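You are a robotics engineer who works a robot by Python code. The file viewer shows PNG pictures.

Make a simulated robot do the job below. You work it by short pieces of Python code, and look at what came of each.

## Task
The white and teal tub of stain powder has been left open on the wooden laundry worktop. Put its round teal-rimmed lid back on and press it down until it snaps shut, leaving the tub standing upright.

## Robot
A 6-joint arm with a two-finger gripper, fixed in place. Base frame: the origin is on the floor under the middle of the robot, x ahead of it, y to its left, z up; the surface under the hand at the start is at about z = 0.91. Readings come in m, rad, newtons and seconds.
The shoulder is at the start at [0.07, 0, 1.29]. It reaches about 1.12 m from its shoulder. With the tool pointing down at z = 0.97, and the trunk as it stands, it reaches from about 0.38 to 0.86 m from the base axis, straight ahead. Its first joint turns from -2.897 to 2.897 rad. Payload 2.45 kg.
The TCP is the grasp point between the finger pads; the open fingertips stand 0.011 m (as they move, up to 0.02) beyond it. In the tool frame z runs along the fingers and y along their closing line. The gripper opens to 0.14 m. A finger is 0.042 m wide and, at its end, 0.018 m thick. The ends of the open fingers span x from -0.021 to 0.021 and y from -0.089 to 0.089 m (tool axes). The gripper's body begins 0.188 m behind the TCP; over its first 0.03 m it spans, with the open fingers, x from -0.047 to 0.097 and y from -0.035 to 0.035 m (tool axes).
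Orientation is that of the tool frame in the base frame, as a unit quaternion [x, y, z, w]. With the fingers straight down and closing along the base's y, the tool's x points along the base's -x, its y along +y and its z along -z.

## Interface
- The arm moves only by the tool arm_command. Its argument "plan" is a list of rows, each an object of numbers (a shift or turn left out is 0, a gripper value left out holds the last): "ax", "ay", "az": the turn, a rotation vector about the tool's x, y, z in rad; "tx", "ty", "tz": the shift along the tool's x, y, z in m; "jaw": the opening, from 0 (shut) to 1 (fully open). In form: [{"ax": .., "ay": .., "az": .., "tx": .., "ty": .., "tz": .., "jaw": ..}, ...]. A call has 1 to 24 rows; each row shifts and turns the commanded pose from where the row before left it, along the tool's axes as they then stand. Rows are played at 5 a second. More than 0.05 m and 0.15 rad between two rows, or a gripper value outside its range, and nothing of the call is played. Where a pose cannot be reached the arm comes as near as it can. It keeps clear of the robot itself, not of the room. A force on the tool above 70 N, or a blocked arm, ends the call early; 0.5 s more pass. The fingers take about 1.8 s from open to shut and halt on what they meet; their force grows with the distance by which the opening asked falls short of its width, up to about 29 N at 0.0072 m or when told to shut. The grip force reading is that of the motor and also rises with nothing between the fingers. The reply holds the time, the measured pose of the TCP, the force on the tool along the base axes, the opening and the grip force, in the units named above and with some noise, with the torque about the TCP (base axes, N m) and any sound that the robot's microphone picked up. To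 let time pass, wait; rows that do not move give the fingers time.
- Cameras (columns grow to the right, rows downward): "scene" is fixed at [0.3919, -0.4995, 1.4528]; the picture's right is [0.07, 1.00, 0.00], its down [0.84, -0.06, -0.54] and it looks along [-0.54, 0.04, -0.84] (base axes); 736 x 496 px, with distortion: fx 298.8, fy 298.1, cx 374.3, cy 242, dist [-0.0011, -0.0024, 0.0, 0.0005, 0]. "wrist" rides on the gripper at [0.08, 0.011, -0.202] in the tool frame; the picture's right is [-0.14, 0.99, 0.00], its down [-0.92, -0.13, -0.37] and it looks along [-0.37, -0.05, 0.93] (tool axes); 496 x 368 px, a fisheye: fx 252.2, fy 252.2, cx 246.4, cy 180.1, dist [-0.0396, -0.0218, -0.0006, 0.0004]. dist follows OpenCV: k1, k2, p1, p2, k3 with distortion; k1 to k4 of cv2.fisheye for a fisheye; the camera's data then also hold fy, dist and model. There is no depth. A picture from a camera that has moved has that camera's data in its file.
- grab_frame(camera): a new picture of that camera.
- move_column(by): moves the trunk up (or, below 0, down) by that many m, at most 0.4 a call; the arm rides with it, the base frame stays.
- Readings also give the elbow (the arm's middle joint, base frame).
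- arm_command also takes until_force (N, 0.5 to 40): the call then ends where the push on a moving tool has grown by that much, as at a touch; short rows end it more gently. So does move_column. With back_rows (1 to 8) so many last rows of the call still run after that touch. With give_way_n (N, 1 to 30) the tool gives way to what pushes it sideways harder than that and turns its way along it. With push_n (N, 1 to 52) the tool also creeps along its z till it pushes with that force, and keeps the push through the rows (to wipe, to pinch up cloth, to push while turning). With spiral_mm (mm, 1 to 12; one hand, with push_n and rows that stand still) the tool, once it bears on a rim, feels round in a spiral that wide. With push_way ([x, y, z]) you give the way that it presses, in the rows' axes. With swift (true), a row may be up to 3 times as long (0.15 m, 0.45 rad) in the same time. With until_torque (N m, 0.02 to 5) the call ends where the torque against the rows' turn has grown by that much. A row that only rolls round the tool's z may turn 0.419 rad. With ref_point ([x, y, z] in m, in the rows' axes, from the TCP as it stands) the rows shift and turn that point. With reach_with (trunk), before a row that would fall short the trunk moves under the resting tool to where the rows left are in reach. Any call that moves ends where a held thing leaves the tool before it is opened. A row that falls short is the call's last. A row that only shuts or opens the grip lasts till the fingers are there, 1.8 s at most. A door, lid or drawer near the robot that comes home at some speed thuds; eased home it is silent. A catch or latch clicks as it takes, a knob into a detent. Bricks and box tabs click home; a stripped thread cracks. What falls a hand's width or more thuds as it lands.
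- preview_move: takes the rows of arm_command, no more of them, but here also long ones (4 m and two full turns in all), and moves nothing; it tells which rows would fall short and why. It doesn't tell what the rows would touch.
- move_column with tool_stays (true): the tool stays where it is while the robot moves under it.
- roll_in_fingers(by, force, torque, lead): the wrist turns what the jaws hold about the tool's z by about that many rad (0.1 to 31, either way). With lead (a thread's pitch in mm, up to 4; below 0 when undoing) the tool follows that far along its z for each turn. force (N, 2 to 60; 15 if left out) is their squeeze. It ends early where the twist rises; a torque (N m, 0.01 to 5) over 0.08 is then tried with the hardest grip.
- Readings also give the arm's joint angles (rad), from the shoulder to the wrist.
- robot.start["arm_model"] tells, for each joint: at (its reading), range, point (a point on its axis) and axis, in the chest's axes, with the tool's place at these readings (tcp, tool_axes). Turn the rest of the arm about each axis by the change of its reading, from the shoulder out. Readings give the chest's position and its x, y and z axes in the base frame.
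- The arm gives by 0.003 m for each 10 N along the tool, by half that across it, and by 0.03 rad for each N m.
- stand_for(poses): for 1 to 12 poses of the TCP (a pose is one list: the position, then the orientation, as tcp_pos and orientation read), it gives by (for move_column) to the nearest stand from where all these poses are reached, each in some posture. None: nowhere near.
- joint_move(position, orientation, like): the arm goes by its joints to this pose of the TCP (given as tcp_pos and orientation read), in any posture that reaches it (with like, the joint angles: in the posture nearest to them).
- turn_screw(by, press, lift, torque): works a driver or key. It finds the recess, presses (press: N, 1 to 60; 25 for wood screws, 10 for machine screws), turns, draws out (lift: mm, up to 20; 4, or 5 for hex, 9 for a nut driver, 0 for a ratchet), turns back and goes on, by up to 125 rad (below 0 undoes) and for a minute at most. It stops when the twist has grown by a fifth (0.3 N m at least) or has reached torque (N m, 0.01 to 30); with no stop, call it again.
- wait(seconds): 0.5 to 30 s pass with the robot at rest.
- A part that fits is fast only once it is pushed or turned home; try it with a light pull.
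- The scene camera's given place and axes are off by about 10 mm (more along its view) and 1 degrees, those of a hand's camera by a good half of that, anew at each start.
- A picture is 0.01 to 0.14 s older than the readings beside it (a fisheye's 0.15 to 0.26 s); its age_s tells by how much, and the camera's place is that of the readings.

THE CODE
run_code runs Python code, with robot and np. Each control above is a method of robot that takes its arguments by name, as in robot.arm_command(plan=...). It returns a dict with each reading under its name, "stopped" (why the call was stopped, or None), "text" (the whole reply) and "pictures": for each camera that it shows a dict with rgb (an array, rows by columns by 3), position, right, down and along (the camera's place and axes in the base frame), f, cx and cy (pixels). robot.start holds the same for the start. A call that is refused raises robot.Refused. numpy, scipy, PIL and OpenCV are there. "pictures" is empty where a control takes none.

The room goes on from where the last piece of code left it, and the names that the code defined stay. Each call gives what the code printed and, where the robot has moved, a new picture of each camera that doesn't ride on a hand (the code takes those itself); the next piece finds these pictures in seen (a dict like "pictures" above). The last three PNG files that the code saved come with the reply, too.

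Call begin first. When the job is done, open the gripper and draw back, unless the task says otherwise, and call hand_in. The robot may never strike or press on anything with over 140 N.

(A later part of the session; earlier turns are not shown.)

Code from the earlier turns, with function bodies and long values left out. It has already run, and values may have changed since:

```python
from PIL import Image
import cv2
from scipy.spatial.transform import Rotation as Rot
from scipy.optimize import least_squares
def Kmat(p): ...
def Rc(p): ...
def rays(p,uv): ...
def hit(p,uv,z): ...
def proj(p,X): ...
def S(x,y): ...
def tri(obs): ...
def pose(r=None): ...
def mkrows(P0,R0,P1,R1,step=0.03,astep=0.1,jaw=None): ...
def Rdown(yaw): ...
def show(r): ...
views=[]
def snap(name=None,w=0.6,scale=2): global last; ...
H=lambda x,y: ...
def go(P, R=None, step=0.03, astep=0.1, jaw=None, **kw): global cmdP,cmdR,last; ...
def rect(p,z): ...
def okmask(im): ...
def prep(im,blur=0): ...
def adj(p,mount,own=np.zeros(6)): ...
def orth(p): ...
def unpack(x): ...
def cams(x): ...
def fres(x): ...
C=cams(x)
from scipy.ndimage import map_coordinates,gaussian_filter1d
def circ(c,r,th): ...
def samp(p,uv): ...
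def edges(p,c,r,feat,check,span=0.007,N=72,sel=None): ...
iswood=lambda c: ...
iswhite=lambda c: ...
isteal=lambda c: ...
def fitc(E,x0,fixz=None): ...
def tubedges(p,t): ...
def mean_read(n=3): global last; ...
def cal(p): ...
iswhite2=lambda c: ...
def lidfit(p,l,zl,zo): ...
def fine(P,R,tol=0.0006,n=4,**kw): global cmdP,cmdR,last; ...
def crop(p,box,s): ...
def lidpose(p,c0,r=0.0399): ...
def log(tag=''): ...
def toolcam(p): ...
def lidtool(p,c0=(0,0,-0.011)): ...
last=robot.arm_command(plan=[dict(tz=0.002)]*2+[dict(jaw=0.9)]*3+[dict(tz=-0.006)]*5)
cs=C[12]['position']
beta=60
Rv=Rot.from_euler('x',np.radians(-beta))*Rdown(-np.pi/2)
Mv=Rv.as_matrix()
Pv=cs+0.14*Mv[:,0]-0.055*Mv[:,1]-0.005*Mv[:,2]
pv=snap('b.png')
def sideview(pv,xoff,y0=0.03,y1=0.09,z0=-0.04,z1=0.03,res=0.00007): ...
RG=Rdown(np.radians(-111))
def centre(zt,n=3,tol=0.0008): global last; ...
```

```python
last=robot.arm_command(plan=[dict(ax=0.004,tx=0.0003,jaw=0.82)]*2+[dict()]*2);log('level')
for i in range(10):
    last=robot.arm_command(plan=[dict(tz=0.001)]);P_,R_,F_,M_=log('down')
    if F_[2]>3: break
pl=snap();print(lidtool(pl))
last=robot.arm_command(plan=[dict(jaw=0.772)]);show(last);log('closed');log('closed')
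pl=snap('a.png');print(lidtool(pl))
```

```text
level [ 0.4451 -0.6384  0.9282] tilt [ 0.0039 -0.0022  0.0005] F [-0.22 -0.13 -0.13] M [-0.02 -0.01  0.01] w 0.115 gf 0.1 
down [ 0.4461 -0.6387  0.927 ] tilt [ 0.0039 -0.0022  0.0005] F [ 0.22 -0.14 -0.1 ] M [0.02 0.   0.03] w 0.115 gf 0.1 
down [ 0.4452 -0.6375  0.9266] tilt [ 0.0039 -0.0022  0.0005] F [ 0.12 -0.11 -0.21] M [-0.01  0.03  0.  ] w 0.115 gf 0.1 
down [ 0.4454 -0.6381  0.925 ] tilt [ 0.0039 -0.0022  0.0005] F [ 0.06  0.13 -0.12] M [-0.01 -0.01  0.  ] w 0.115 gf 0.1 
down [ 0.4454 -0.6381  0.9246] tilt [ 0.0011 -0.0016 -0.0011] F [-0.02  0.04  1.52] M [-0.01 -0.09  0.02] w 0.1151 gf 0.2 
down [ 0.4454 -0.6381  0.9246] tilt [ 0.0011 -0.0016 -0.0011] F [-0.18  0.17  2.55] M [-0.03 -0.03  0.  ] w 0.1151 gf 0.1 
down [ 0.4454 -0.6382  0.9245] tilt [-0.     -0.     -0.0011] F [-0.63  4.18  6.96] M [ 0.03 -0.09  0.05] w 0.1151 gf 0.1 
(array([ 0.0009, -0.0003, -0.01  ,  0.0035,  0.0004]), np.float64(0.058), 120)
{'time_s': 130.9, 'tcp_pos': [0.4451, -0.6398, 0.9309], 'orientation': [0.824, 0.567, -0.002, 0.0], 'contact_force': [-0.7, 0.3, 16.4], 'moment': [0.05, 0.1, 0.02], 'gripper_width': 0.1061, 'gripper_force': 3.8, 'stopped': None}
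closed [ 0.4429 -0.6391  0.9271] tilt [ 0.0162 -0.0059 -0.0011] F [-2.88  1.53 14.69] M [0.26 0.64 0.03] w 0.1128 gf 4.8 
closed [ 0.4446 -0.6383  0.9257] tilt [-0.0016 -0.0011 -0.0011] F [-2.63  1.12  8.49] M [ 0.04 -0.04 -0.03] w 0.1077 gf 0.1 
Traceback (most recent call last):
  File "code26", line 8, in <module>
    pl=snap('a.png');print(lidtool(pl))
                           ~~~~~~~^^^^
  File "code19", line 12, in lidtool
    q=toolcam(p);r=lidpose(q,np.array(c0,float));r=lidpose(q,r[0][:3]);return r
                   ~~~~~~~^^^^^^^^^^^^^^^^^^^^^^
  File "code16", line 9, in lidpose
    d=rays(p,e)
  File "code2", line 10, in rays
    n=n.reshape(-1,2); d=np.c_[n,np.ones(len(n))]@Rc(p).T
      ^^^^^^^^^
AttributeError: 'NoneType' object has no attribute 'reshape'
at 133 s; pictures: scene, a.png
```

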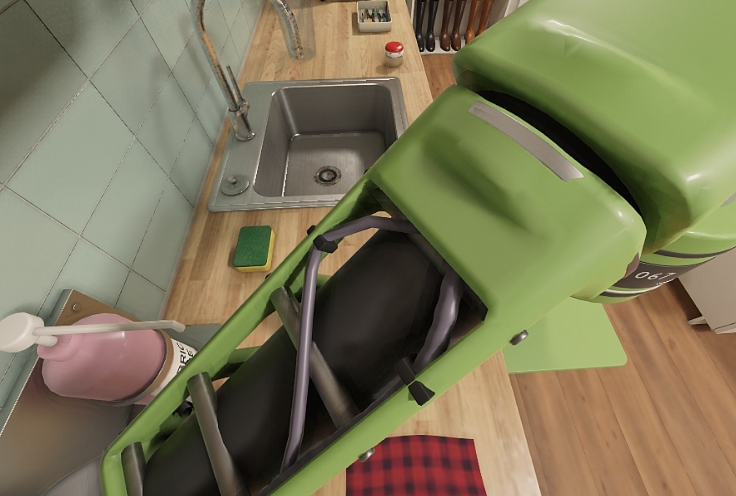

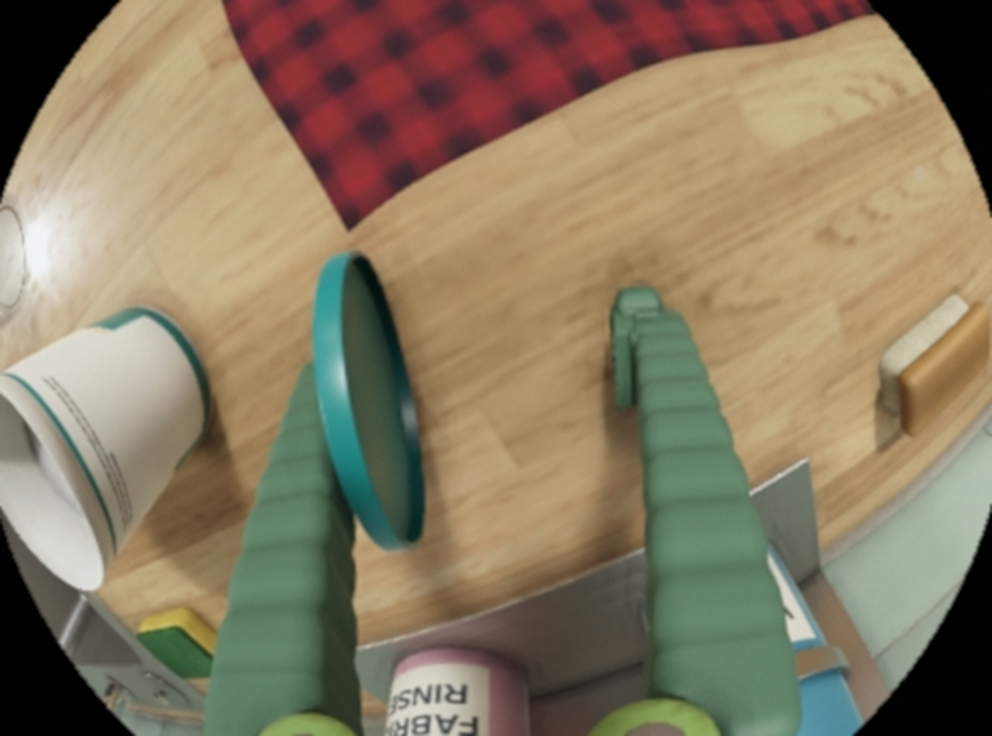

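```python
p1=views[-1]
p2=snap('a.png',w=1.0);log()
print(np.abs(p1['rgb'].astype(int)-p2['rgb'].astype(int))[120:280,150:220].mean())
Image.fromarray(np.hstack([crop(p1,(130,115,260,290),6),crop(p2,(130,115,260,290),6)])).save('b.png')
```

```text
[ 0.4446 -0.6383  0.9257] tilt [-0.0005 -0.0028 -0.0011] F [-1.94  1.09  7.76] M [0.04 0.01 0.01] w 0.1077 gf 0.1 
8.836964285714286
at 134 s; pictures: scene, a.png, b.png
```

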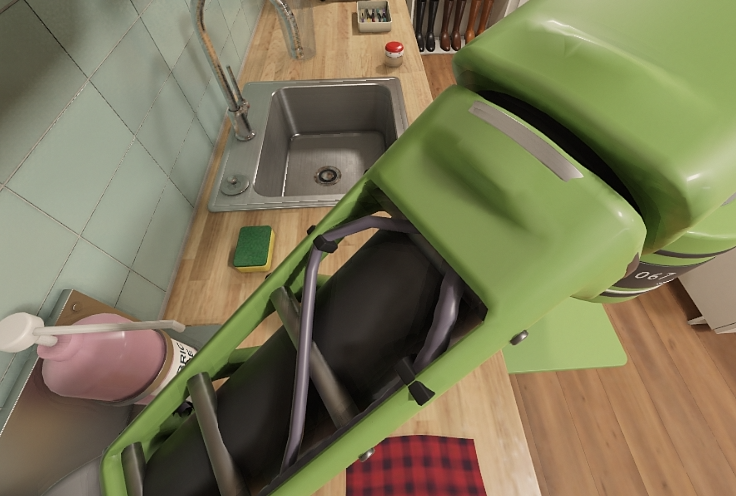

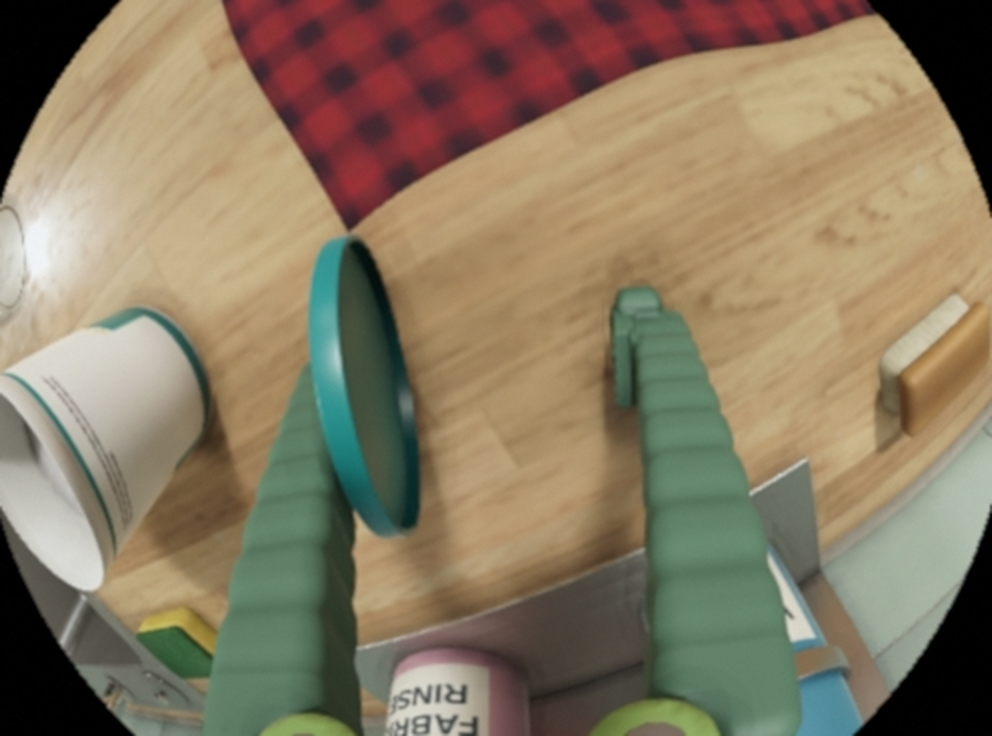

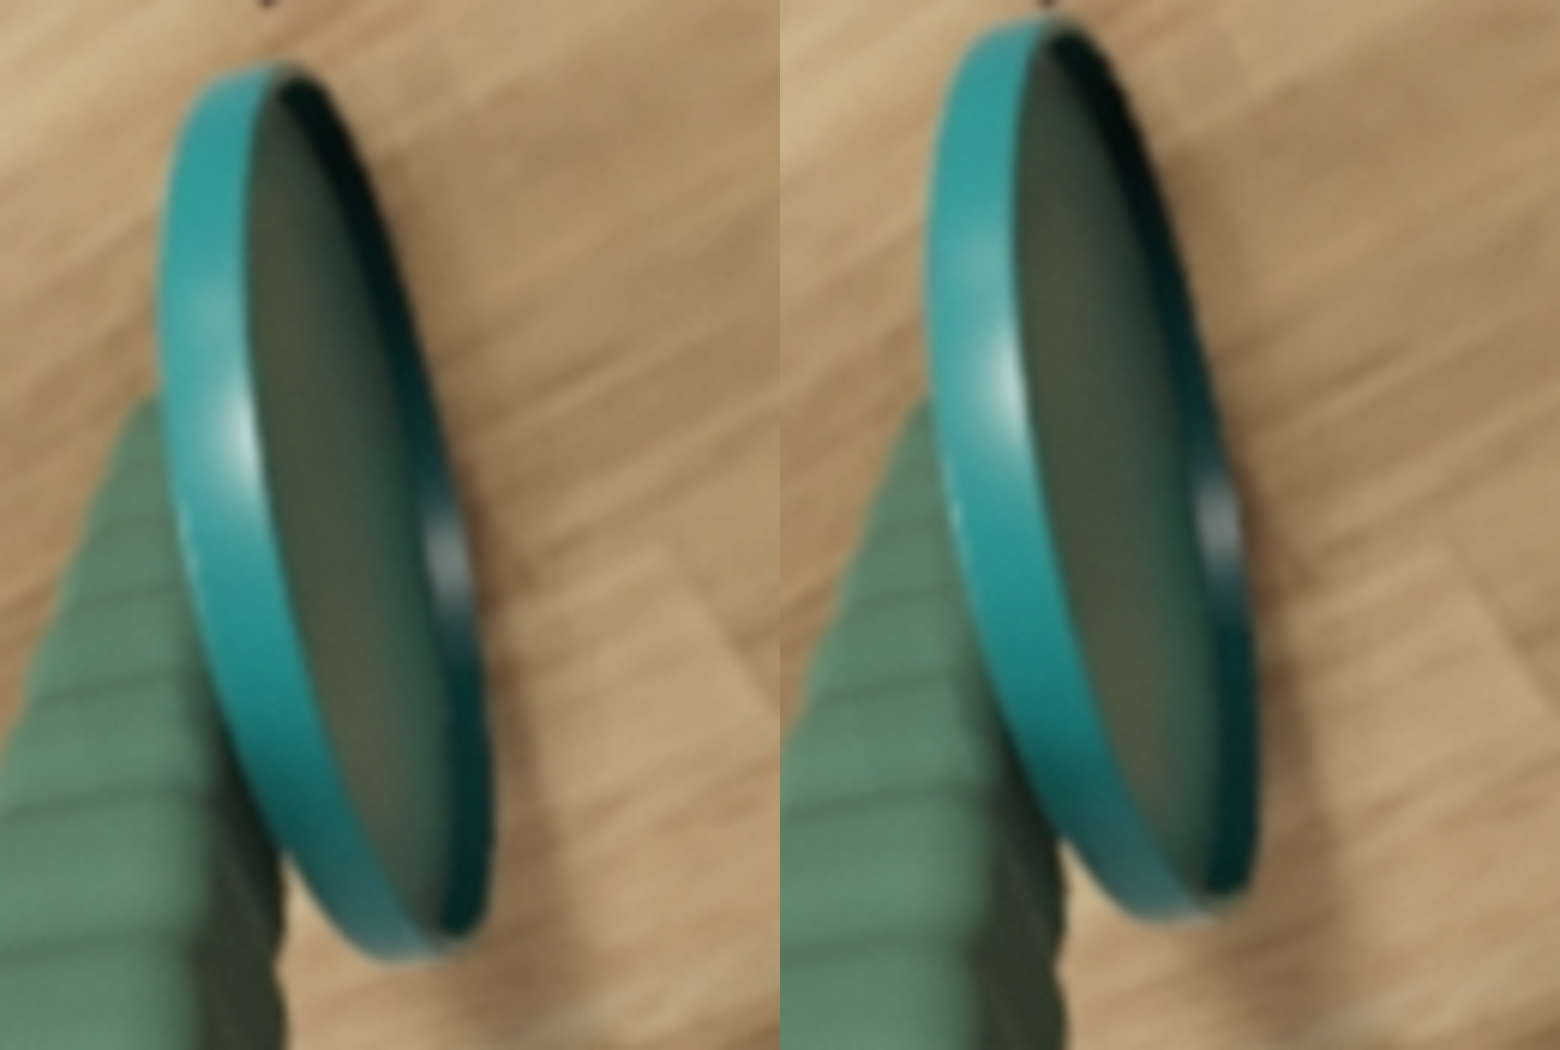

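```python
p3=snap('a.png',w=0)
print(np.abs(p3['rgb'].astype(int)-p2['rgb'].astype(int))[120:280,150:220].mean())
crop(p3,(120,90,260,290),6).save('b.png')
```

```text
6.757232142857143
at 134 s; pictures: a.png, b.png
```

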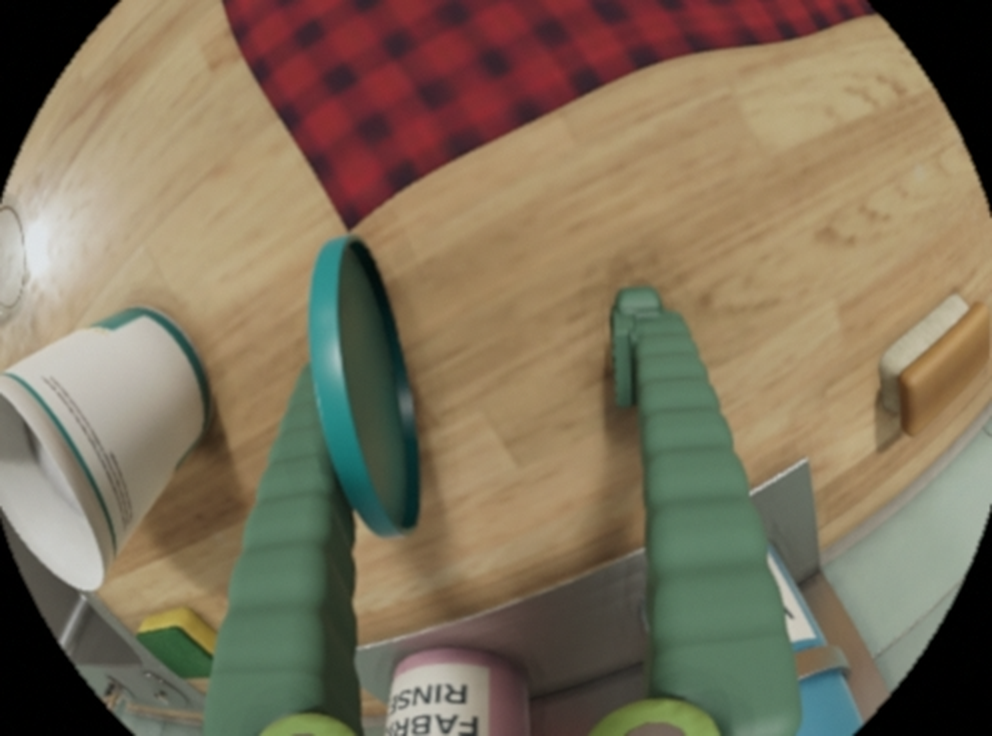

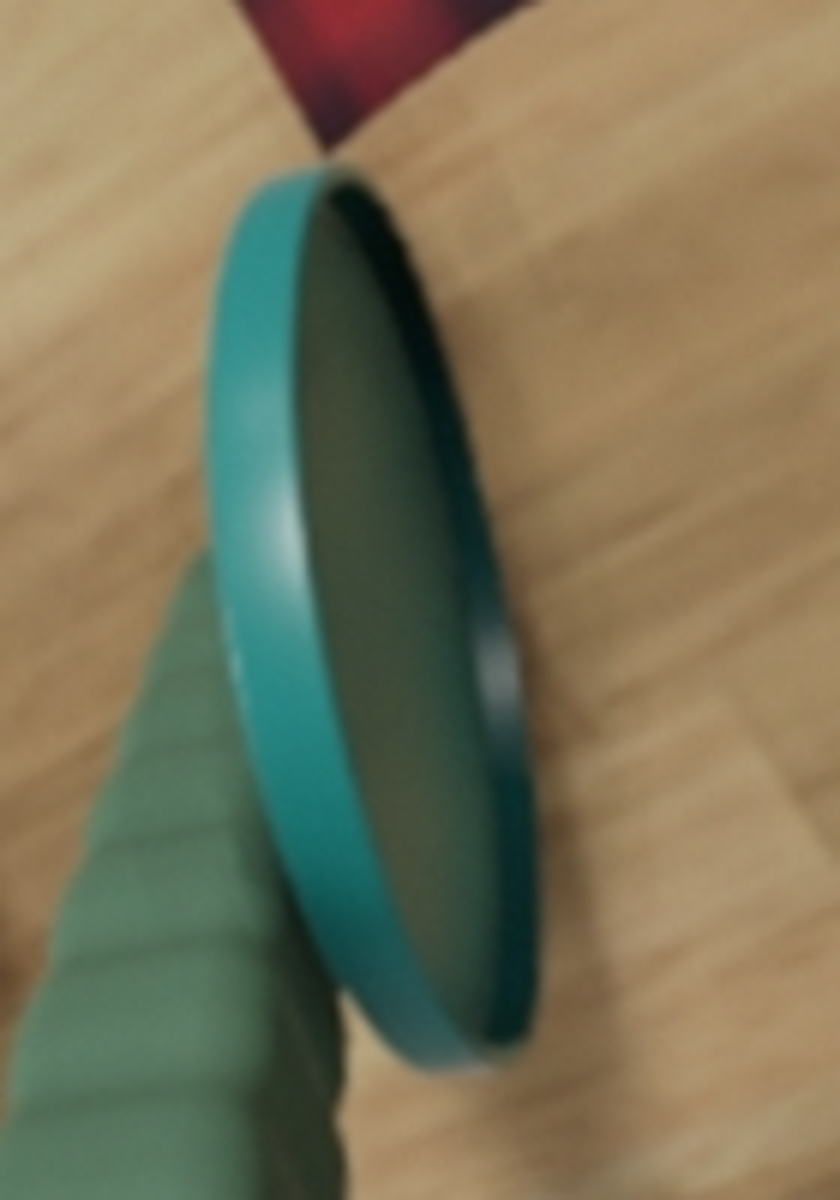

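```python
Z=lambda pts,x0,y0,s:np.array(pts,float)/s+[x0-0.5,y0-0.5]
bot=Z([(313,200),(297,290),(295,400),(305,530),(322,650),(350,780),(390,910),(430,1000),(465,1050),(345,166),(385,205),(420,280),(465,410),(500,550),(525,690),(538,830),(540,960),(530,1040),(500,1064)],120,90,6)
top=Z([(265,180),(232,225),(212,320),(205,420),(212,550),(232,690),(265,820),(315,950),(370,1035),(415,1068)],120,90,6)
q=toolcam(p3)
def disc(c,n,r,N=720):
    n=n/np.linalg.norm(n);u=np.cross(n,[0.3,0.2,1] if abs(n[2])<0.8 else [1,0,0]);u/=np.linalg.norm(u);v=np.cross(n,u);th=np.linspace(0,2*np.pi,N)
    return c+r*(np.cos(th)[:,None]*u+np.sin(th)[:,None]*v)
def dist2curve(pts,cur):
    a=cur[:-1];d=cur[1:]-a;t=np.clip(np.einsum('pnk,nk->pn',pts[:,None]-a,d)/(d*d).sum(1),0,1)
    return np.linalg.norm(pts[:,None]-a-t[...,None]*d,axis=2).min(1)
def f(x):
    n=np.array([x[3],-1,x[4]]);n/=np.linalg.norm(n)
    return np.r_[dist2curve(bot,proj(q,disc(x[:3],n,0.0545,180))),dist2curve(top,proj(q,disc(x[:3]+n*x[5],n,0.0543,180)))]
s=least_squares(f,[0,-0.035,0.04,0,0,0.009],x_scale=[.001]*3+[.01,.01,.001]);print(s.x,np.abs(s.fun).mean())
```

```text
[-0.0125 -0.0356  0.0371  0.0071  0.0816  0.0087] 0.35746885700104974
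at 134 s; pictures: none, as the robot has not moved
```

```python
avg=(p2['rgb'].astype(float)+p3['rgb'])/2
def refine(pts,curve,feat,img=avg,span=2.0):
    out=[]
    for u in pts:
        k=np.linalg.norm(curve-u,axis=1).argmin();t=curve[(k+1)%len(curve)]-curve[k-1];t/=np.linalg.norm(t);n=np.array([-t[1],t[0]])
        ss=np.linspace(-span,span,41);uv=u+ss[:,None]*n
        c=np.stack([map_coordinates(img[...,j],[uv[:,1],uv[:,0]],order=3) for j in range(3)],1)
        g=abs(np.gradient(feat(c)));out.append(uv[g.argmax()])
    return np.array(out)
x=s.x;n=np.array([x[3],-1,x[4]]);n/=np.linalg.norm(n)
cb=proj(q,disc(x[:3],n,0.0545));ct=proj(q,disc(x[:3]+n*x[5],n,0.0543))
botL=refine(bot[:9],cb,lambda c:c[:,2]);botR=refine(bot[9:],cb,lambda c:c[:,0]);top2=refine(top,ct,lambda c:c[:,2]-c[:,0])
bot2=np.r_[botL,botR]
for fix in (None,0.08,0.04,0,-0.04):
    def f(x):
        n=np.array([x[3],-1,x[4] if fix is None else fix]);n/=np.linalg.norm(n)
        return np.r_[dist2curve(bot2,proj(q,disc(x[:3],n,0.0545,180))),dist2curve(top2,proj(q,disc(x[:3]+n*x[5],n,x[6],180)))]
    s2=least_squares(f,np.r_[s.x,0.054],x_scale=[.001]*3+[.01,.01,.001,.001]);print(fix,s2.x,np.abs(s2.fun).mean())
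    if fix is None: xb=s2.x
im=np.array(crop(p3,(120,90,260,290),6));x=xb;n=np.array([x[3],-1,x[4]]);n/=np.linalg.norm(n)
for cur in (disc(x[:3],n,0.0545,90),disc(x[:3]+n*x[5],n,x[6],90)):
    for u in proj(q,cur): cv2.circle(im,tuple(np.round((u+.5-[120,90])*6).astype(int)),2,(255,0,0),-1)
Image.fromarray(im).save('a.png')
```

```text
None [-0.0112 -0.0368  0.0338  0.013   0.0817  0.0082  0.0553] 0.2979480616269279
0.08 [-0.0111 -0.0369  0.0336  0.013  -8.3379  0.0082  0.0554] 0.30290681224946187
0.04 [ -0.0095  -0.0375   0.0294   0.0157 -22.1246   0.0069   0.0576] 1.1759243860355026
0 [ -0.0079  -0.0381   0.0254   0.0207 -29.7606   0.0051   0.0601] 2.1711031455330803
-0.04 [-0.0063 -0.0387  0.0213  0.0263 26.8517  0.0029  0.0628] 3.0867055617741235
at 134 s; pictures: a.png
```

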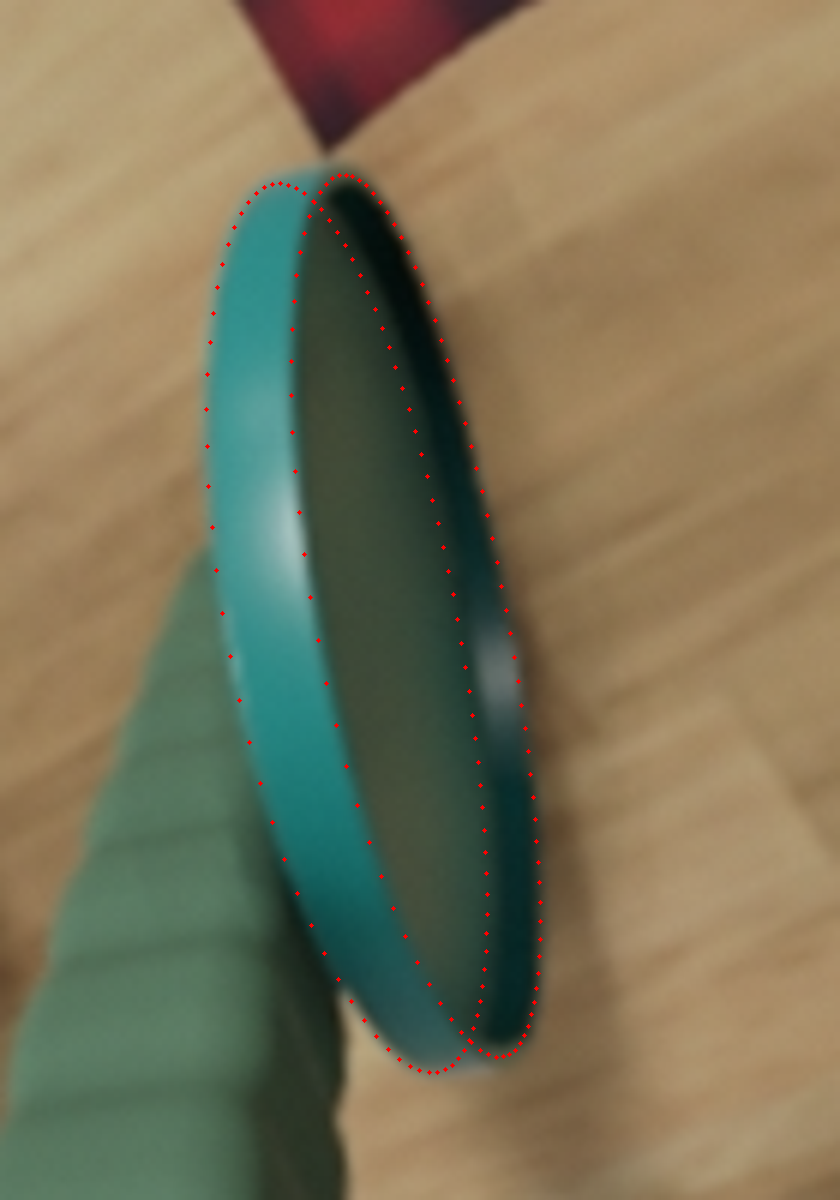

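```python
def teal_pts(p):
    im=cv2.resize(p['rgb'],None,fx=4,fy=4,interpolation=cv2.INTER_CUBIC).astype(int)
    return im
last=robot.arm_command(plan=[dict(tz=-0.001,ty=-0.0004)]*4+[dict(tz=-0.0016)]*20);log('rise')
p4=snap('a.png');crop(p4,(120,90,260,290),6).save('b.png')
```

```text
rise [ 0.444  -0.6376  0.9591] tilt [-0.     -0.     -0.0011] F [0.19 0.1  0.09] M [-0.01  0.01 -0.01] w 0.1077 gf 0.1
at 141 s; pictures: scene, a.png, b.png
```

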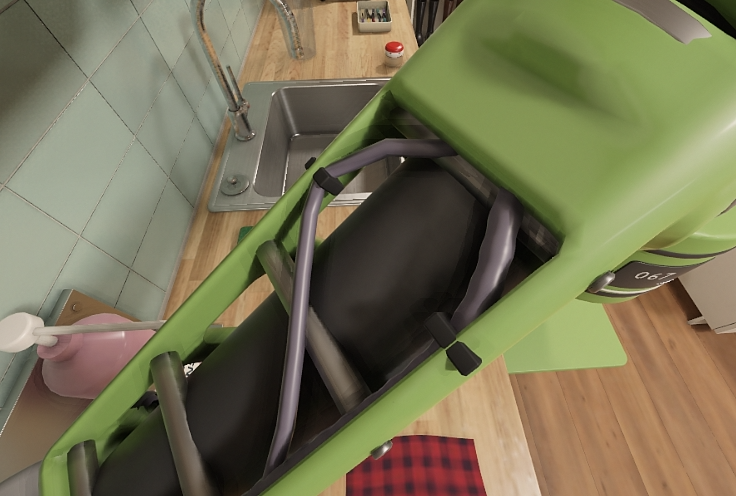

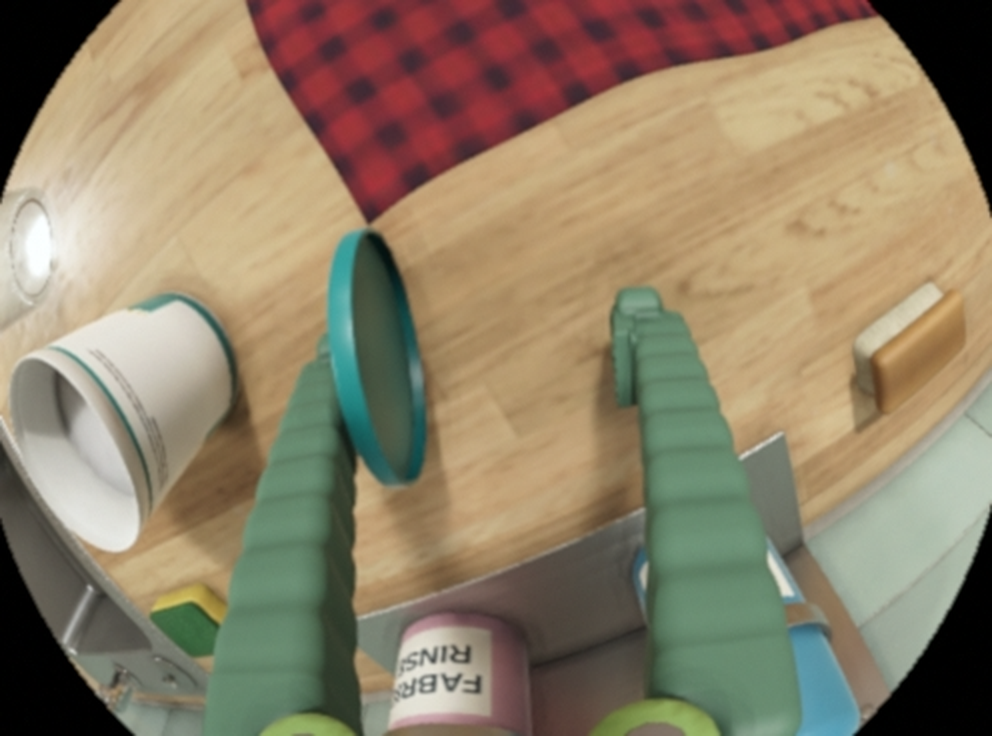

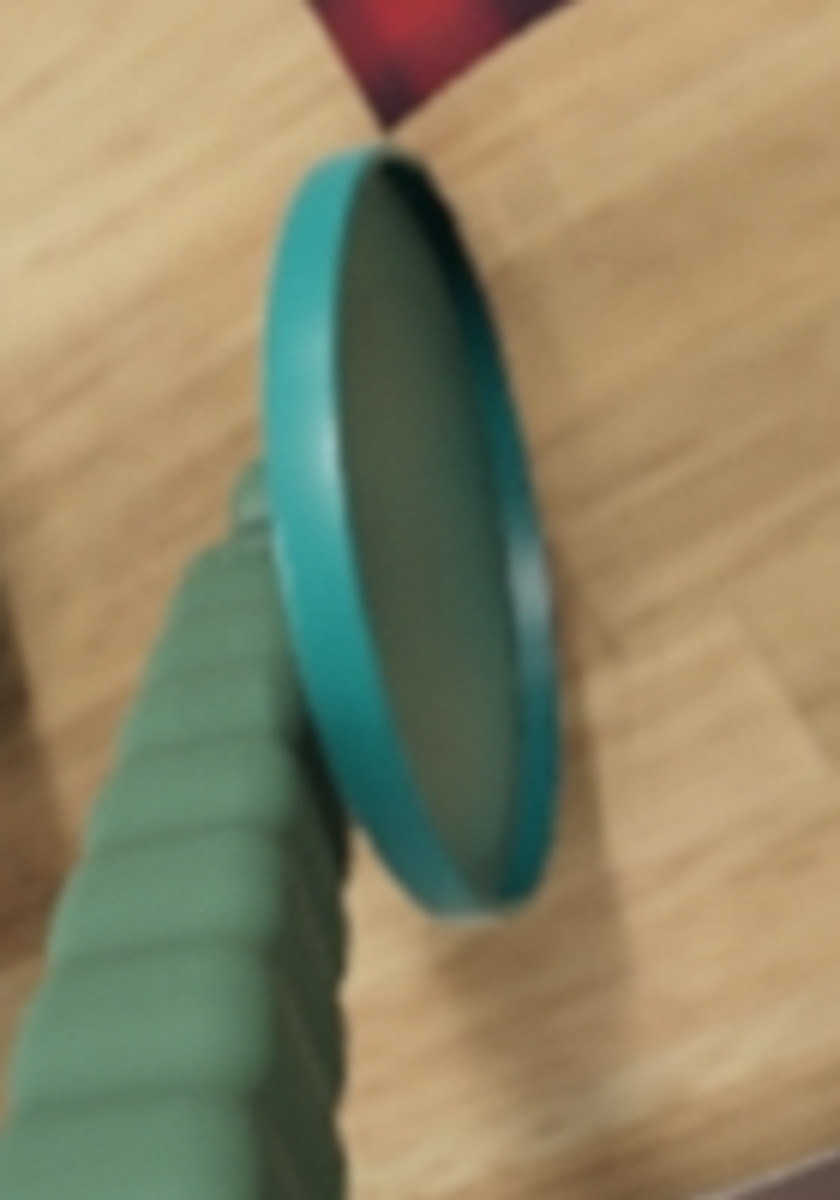

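```python
def edgefit(p,x0,iters=4,draw=None):
    q=toolcam(p);img=p['rgb'].astype(float);x=np.array(x0,float)
    def curves(x,N=180):
        n=np.array([x[3],-1,x[4]]);n/=np.linalg.norm(n)
        return disc(x[:3],n,0.0545,N),disc(x[:3]+n*0.0085,n,0.0543,N),n
    for it in range(iters):
        B,T,n=curves(x,90);cb=proj(q,B);ct=proj(q,T);cen=cb.mean(0);pb=[];pt=[]
        for X,cur,dst,isb in ((B,cb,pb,1),(T,ct,pt,0)):
            for k in range(1,len(cur)-1):
                rad=X[k]-X.mean(0);v=q['position']-X[k];fac=rad@v/np.linalg.norm(rad)/np.linalg.norm(v)
                if not isb and fac<0.1: continue
                t=cur[k+1]-cur[k-1];t/=np.linalg.norm(t);nn=np.array([-t[1],t[0]])
                if nn@(cur[k]-cur.mean(0))<0: nn=-nn
                sp=4 if it<2 else 2;ss=np.linspace(-sp,sp,33);uv=cur[k]+ss[:,None]*nn
                c=np.stack([map_coordinates(img[...,j],[uv[:,1],uv[:,0]],order=1) for j in range(3)],1)
                if isb and fac>0.3: f=c[:,2];thr=25
                elif isb and fac>0.05: continue
                else: f=c[:,0]-0.5*c[:,1];thr=35
                g=gaussian_filter1d(f,2,order=1,mode='nearest');j=g.argmax()
                if 1<j<31 and f[min(j+8,32)]-f[max(j-8,0)]>thr: dst.append(uv[j])
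        pb=np.array(pb);pt=np.array(pt)
        def ff(x):
            B,T,n=curves(x);return np.r_[dist2curve(pb,proj(q,B)),dist2curve(pt,proj(q,T)) if len(pt) else []]
        s=least_squares(ff,x,x_scale=[.001]*3+[.01,.01],loss='soft_l1',f_scale=0.3);x=s.x
    if draw:
        box=(130,80,330,290);im=np.array(crop(p,box,5));B,T,n=curves(x,90)
        for cur in (B,T):
            for u in proj(q,cur): cv2.circle(im,tuple(np.round((u+.5-box[:2])*5).astype(int)),1,(255,0,0),-1)
        Image.fromarray(im).save(draw)
    return x,np.median(s.fun).round(2),len(pb),len(pt)
print(edgefit(p3,[-0.0125,-0.0356,0.0371,0.007,0.08]))
e=edgefit(p4,[-0.0125,-0.038,0.004,0.007,0.0],draw='a.png');print(e)
```

```text
(array([-0.0117, -0.0363,  0.0355,  0.0134,  0.0877]), np.float64(0.14), 56, 20)
(array([-0.0105, -0.0394,  0.0014,  0.0147,  0.0118]), np.float64(0.23), 63, 21)
at 141 s; pictures: a.png
```

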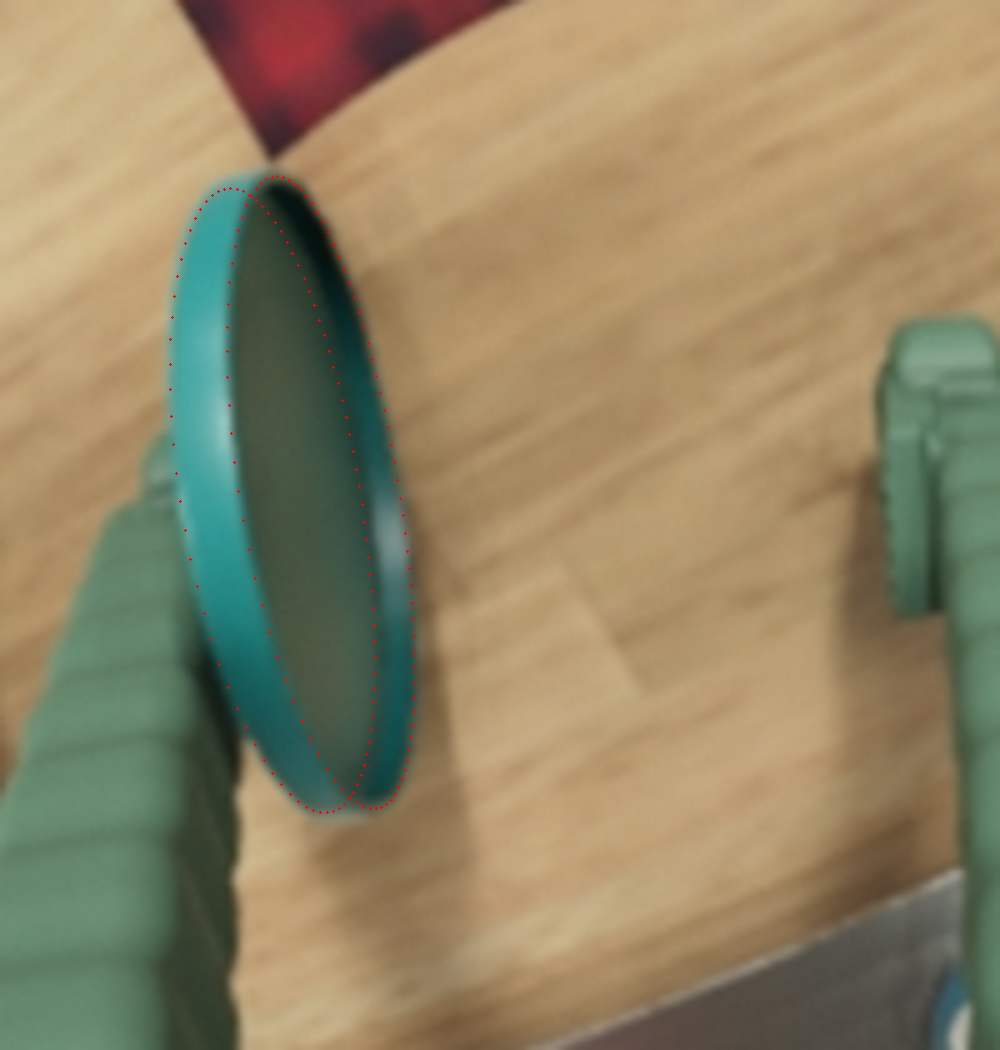

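```python
last=robot.arm_command(plan=[dict(tz=-0.0015,tx=0.0007,ty=-0.0001)]*16);log('rise')
p5=snap();e=edgefit(p5,[0,-0.038,-0.021,0.014,0.0]);print(e)
last=robot.arm_command(plan=[dict(tz=-0.0015)]*16);log('rise')
p5=snap('b.png');e=edgefit(p5,e[0]+[0,0,-0.024,0,0],draw='a.png');print(e)
```

```text
rise [ 0.4462 -0.6265  0.9808] tilt [-0.0016 -0.0011 -0.0011] F [-0.38 -0.06  0.  ] M [-0.04  0.    0.03] w 0.1077 gf 0.0 
(array([ 0.0005, -0.0391, -0.0222,  0.0031,  0.0002]), np.float64(0.13), 65, 22)
rise [ 0.4462 -0.6268  1.006 ] tilt [-0.     -0.     -0.0011] F [-0.02 -0.04  0.04] M [ 0.02  0.01 -0.01] w 0.1077 gf 0.0 
(array([ 0.001 , -0.0387, -0.0484,  0.0031,  0.    ]), np.float64(0.22), 62, 33)
at 150 s; pictures: scene, b.png, a.png
```

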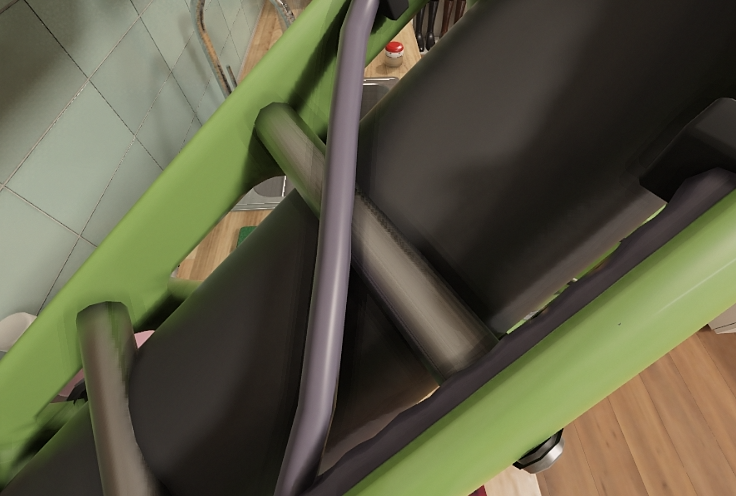

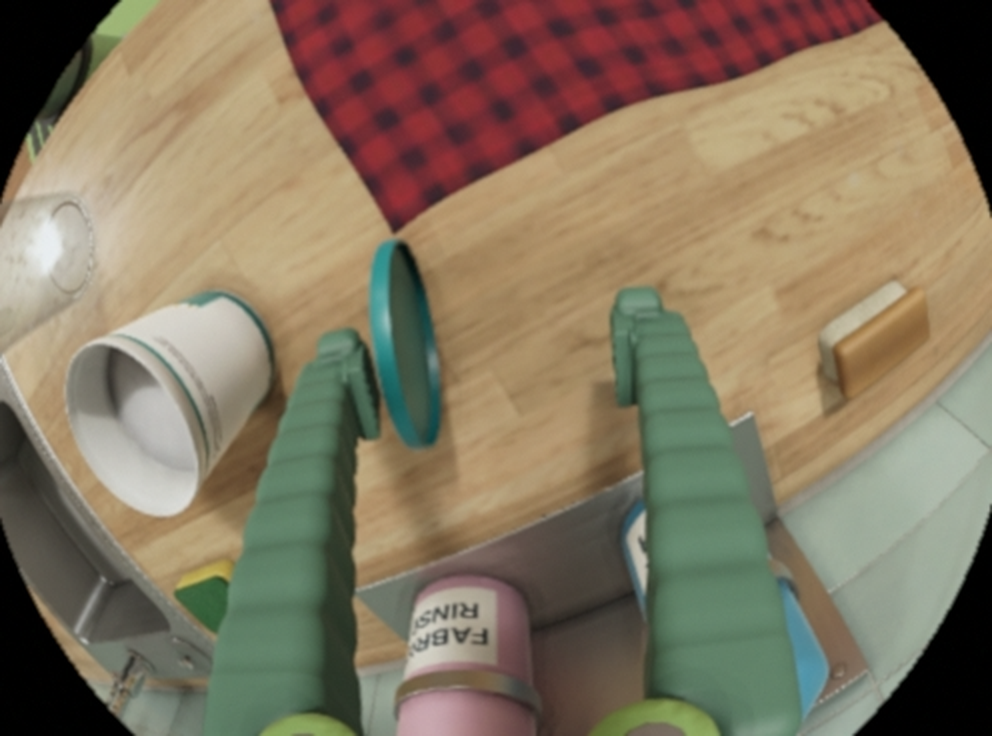

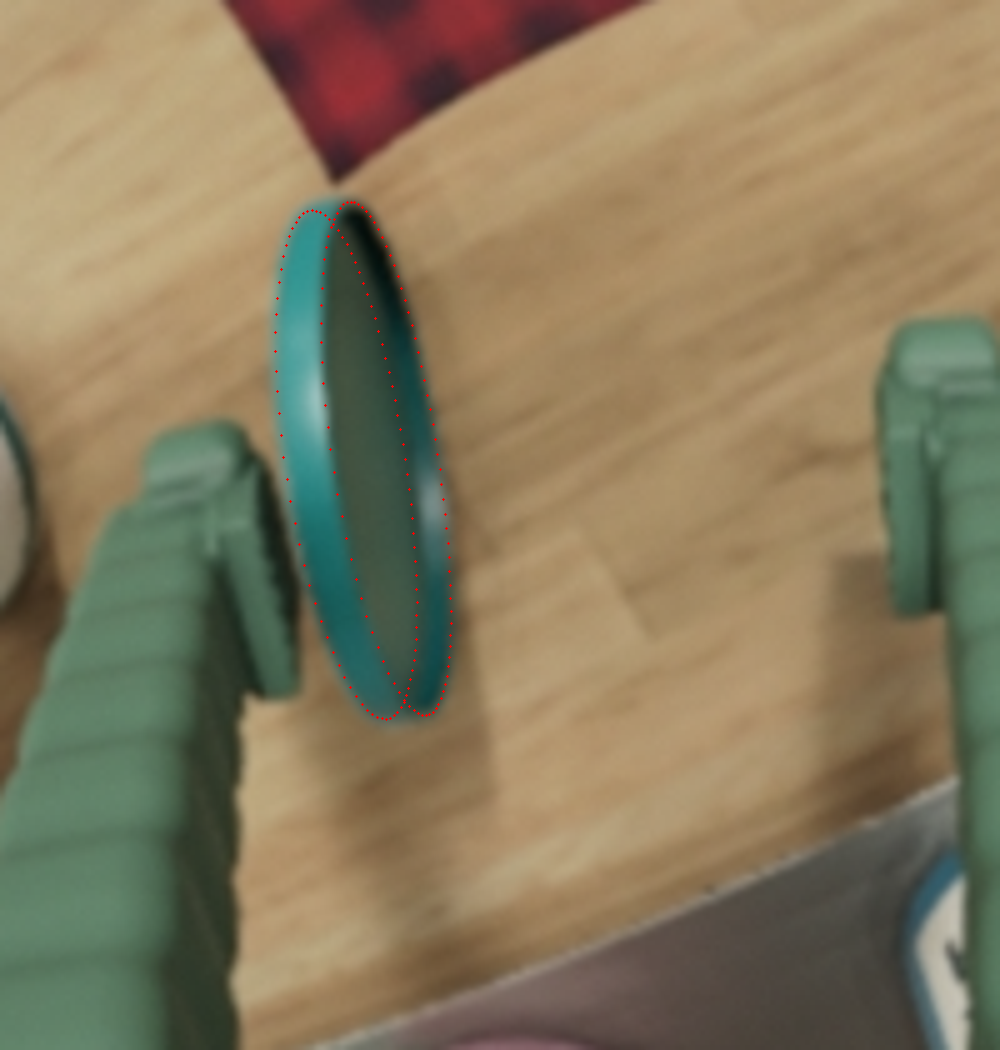

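```python
q=cal(pv)
d=rays(q,[H(500,482),H(500,527),H(500,590)])
for dd in d:
    print([ (round(y,2),round(q['position'][2]+dd[2]*(y-q['position'][1])/dd[1],3)) for y in (-0.87,-0.75,-0.65,-0.6,-0.55)])
w=0.1077
for i in range(4):
    last=robot.arm_command(plan=[dict(ty=-0.0027,tz=-0.0005)]*4)
    w-=0.0195
    last=robot.arm_command(plan=[dict(jaw=w/0.14)]);log('step')
    p5=snap('b.png')
    if i<2:
        e=edgefit(p5,e[0]+[0,0.0108,-0.002,0,0],draw='a.png');print(e)
crop(p5,(180,100,320,260),7).save('a.png')
```

```text
[(-0.87, np.float64(1.424)), (-0.75, np.float64(1.414)), (-0.65, np.float64(1.406)), (-0.6, np.float64(1.402)), (-0.55, np.float64(1.398))]
[(-0.87, np.float64(1.483)), (-0.75, np.float64(1.462)), (-0.65, np.float64(1.445)), (-0.6, np.float64(1.437)), (-0.55, np.float64(1.428))]
[(-0.87, np.float64(1.57)), (-0.75, np.float64(1.534)), (-0.65, np.float64(1.503)), (-0.6, np.float64(1.488)), (-0.55, np.float64(1.472))]
step [ 0.4357 -0.625   1.0076] tilt [-0.0016 -0.0011 -0.0011] F [ 0.17  0.18 -0.14] M [0.   0.01 0.01] w 0.0882 gf 0.1 
(array([ 0.0004, -0.0276, -0.0524,  0.0024, -0.0013]), np.float64(0.15), 61, 34)
step [ 0.4247 -0.6209  1.0096] tilt [-0.0016 -0.0011  0.0005] F [-0.15 -0.23  0.47] M [-0.01  0.    0.02] w 0.0689 gf 0.0 
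(array([ 0.0007, -0.0169, -0.054 ,  0.0026,  0.0006]), np.float64(0.15), 60, 35)
step [ 0.4154 -0.616   1.012 ] tilt [-0.0033 -0.0023 -0.0011] F [0.02 0.14 0.27] M [-0.03  0.    0.03] w 0.0488 gf 0.0 
step [ 0.4054 -0.611   1.0129] tilt [-0.0033 -0.0023 -0.0011] F [-0.18  0.24  0.33] M [ 0.    0.01 -0.02] w 0.03 gf 0.0
at 162 s; pictures: scene, b.png, a.png
```

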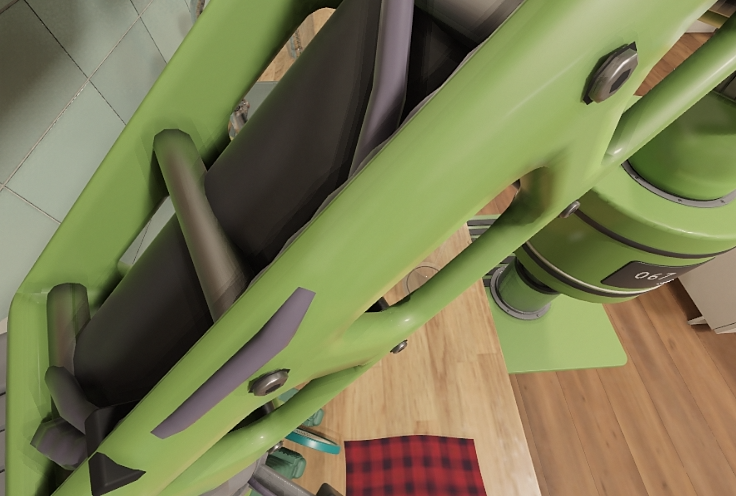

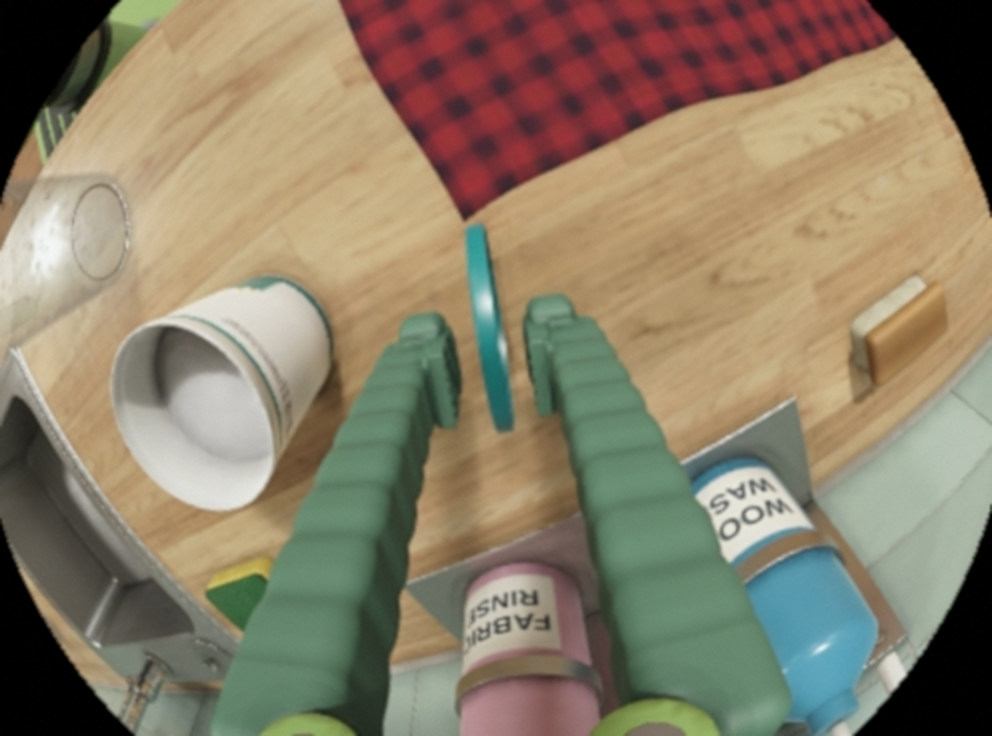

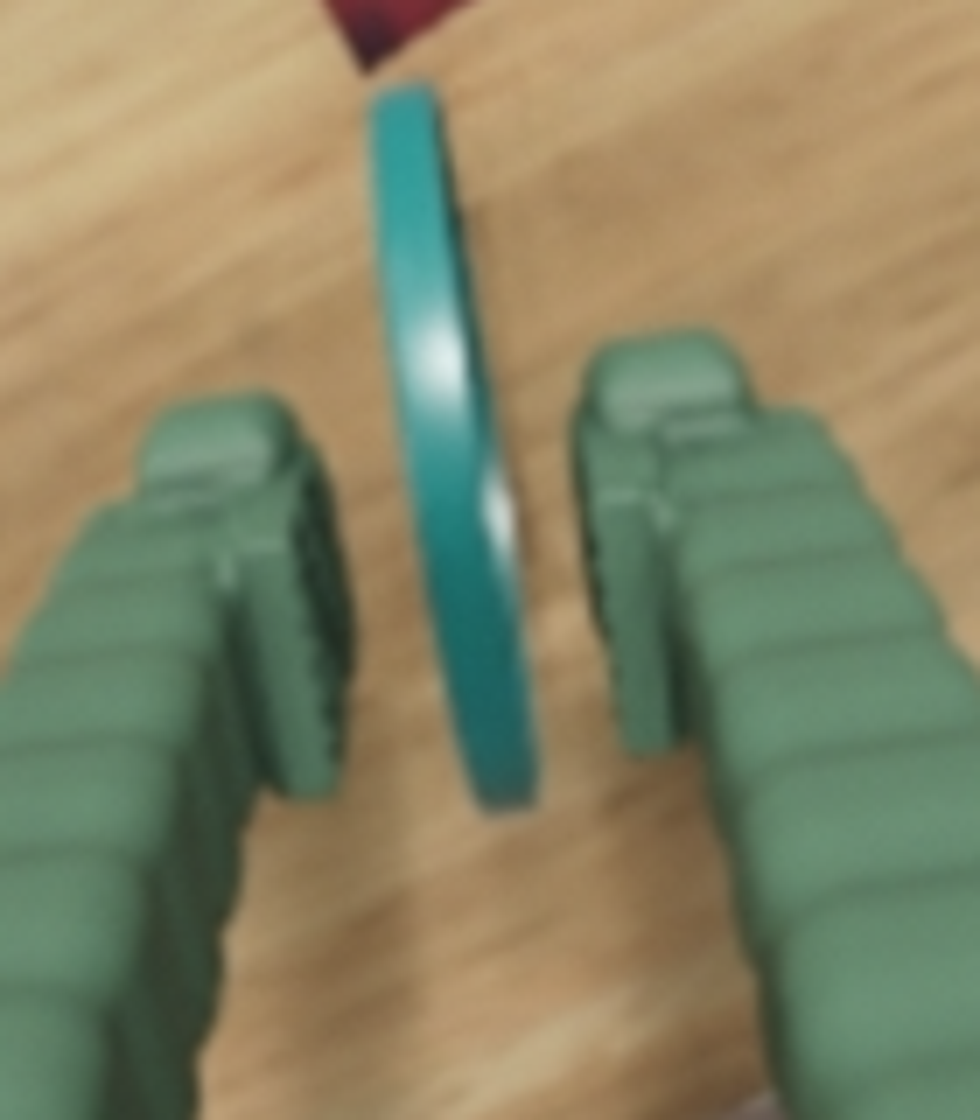

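```python
last=robot.arm_command(plan=[dict(tz=-0.001)]*3)
last=robot.arm_command(plan=[dict(jaw=0.016/0.14)]);log('0.016')
p6=snap()
last=robot.arm_command(plan=[dict(jaw=0.005/0.14)]);show(last);log('pinch');log('pinch')
p7=snap('b.png')
Image.fromarray(np.hstack([crop(p6,(200,100,300,260),7),crop(p7,(200,100,300,260),7)])).save('a.png')
```

```text
0.016 [ 0.4068 -0.6106  1.0169] tilt [-0.0033 -0.0023 -0.0011] F [ 0.15  0.06 -0.1 ] M [ 0.   -0.03 -0.02] w 0.0159 gf 0.0 
{'time_s': 165.9, 'tcp_pos': [0.4067, -0.6105, 1.017], 'orientation': [0.824, 0.567, 0.0, 0.002], 'contact_force': [0.1, 1.1, 0.3], 'moment': [0.0, 0.0, -0.01], 'gripper_width': 0.0077, 'gripper_force': 11.6, 'stopped': None}
pinch [ 0.4068 -0.6105  1.0169] tilt [-0.0033 -0.0023 -0.0011] F [-0.3  -0.02 -0.32] M [ 0.02 -0.02 -0.03] w 0.006 gf 20.5 
pinch [ 0.4067 -0.6105  1.017 ] tilt [-0.0033 -0.0023 -0.0011] F [0.27 0.09 0.1 ] M [-0.02  0.    0.  ] w 0.006 gf 20.1
at 168 s; pictures: scene, b.png, a.png
```

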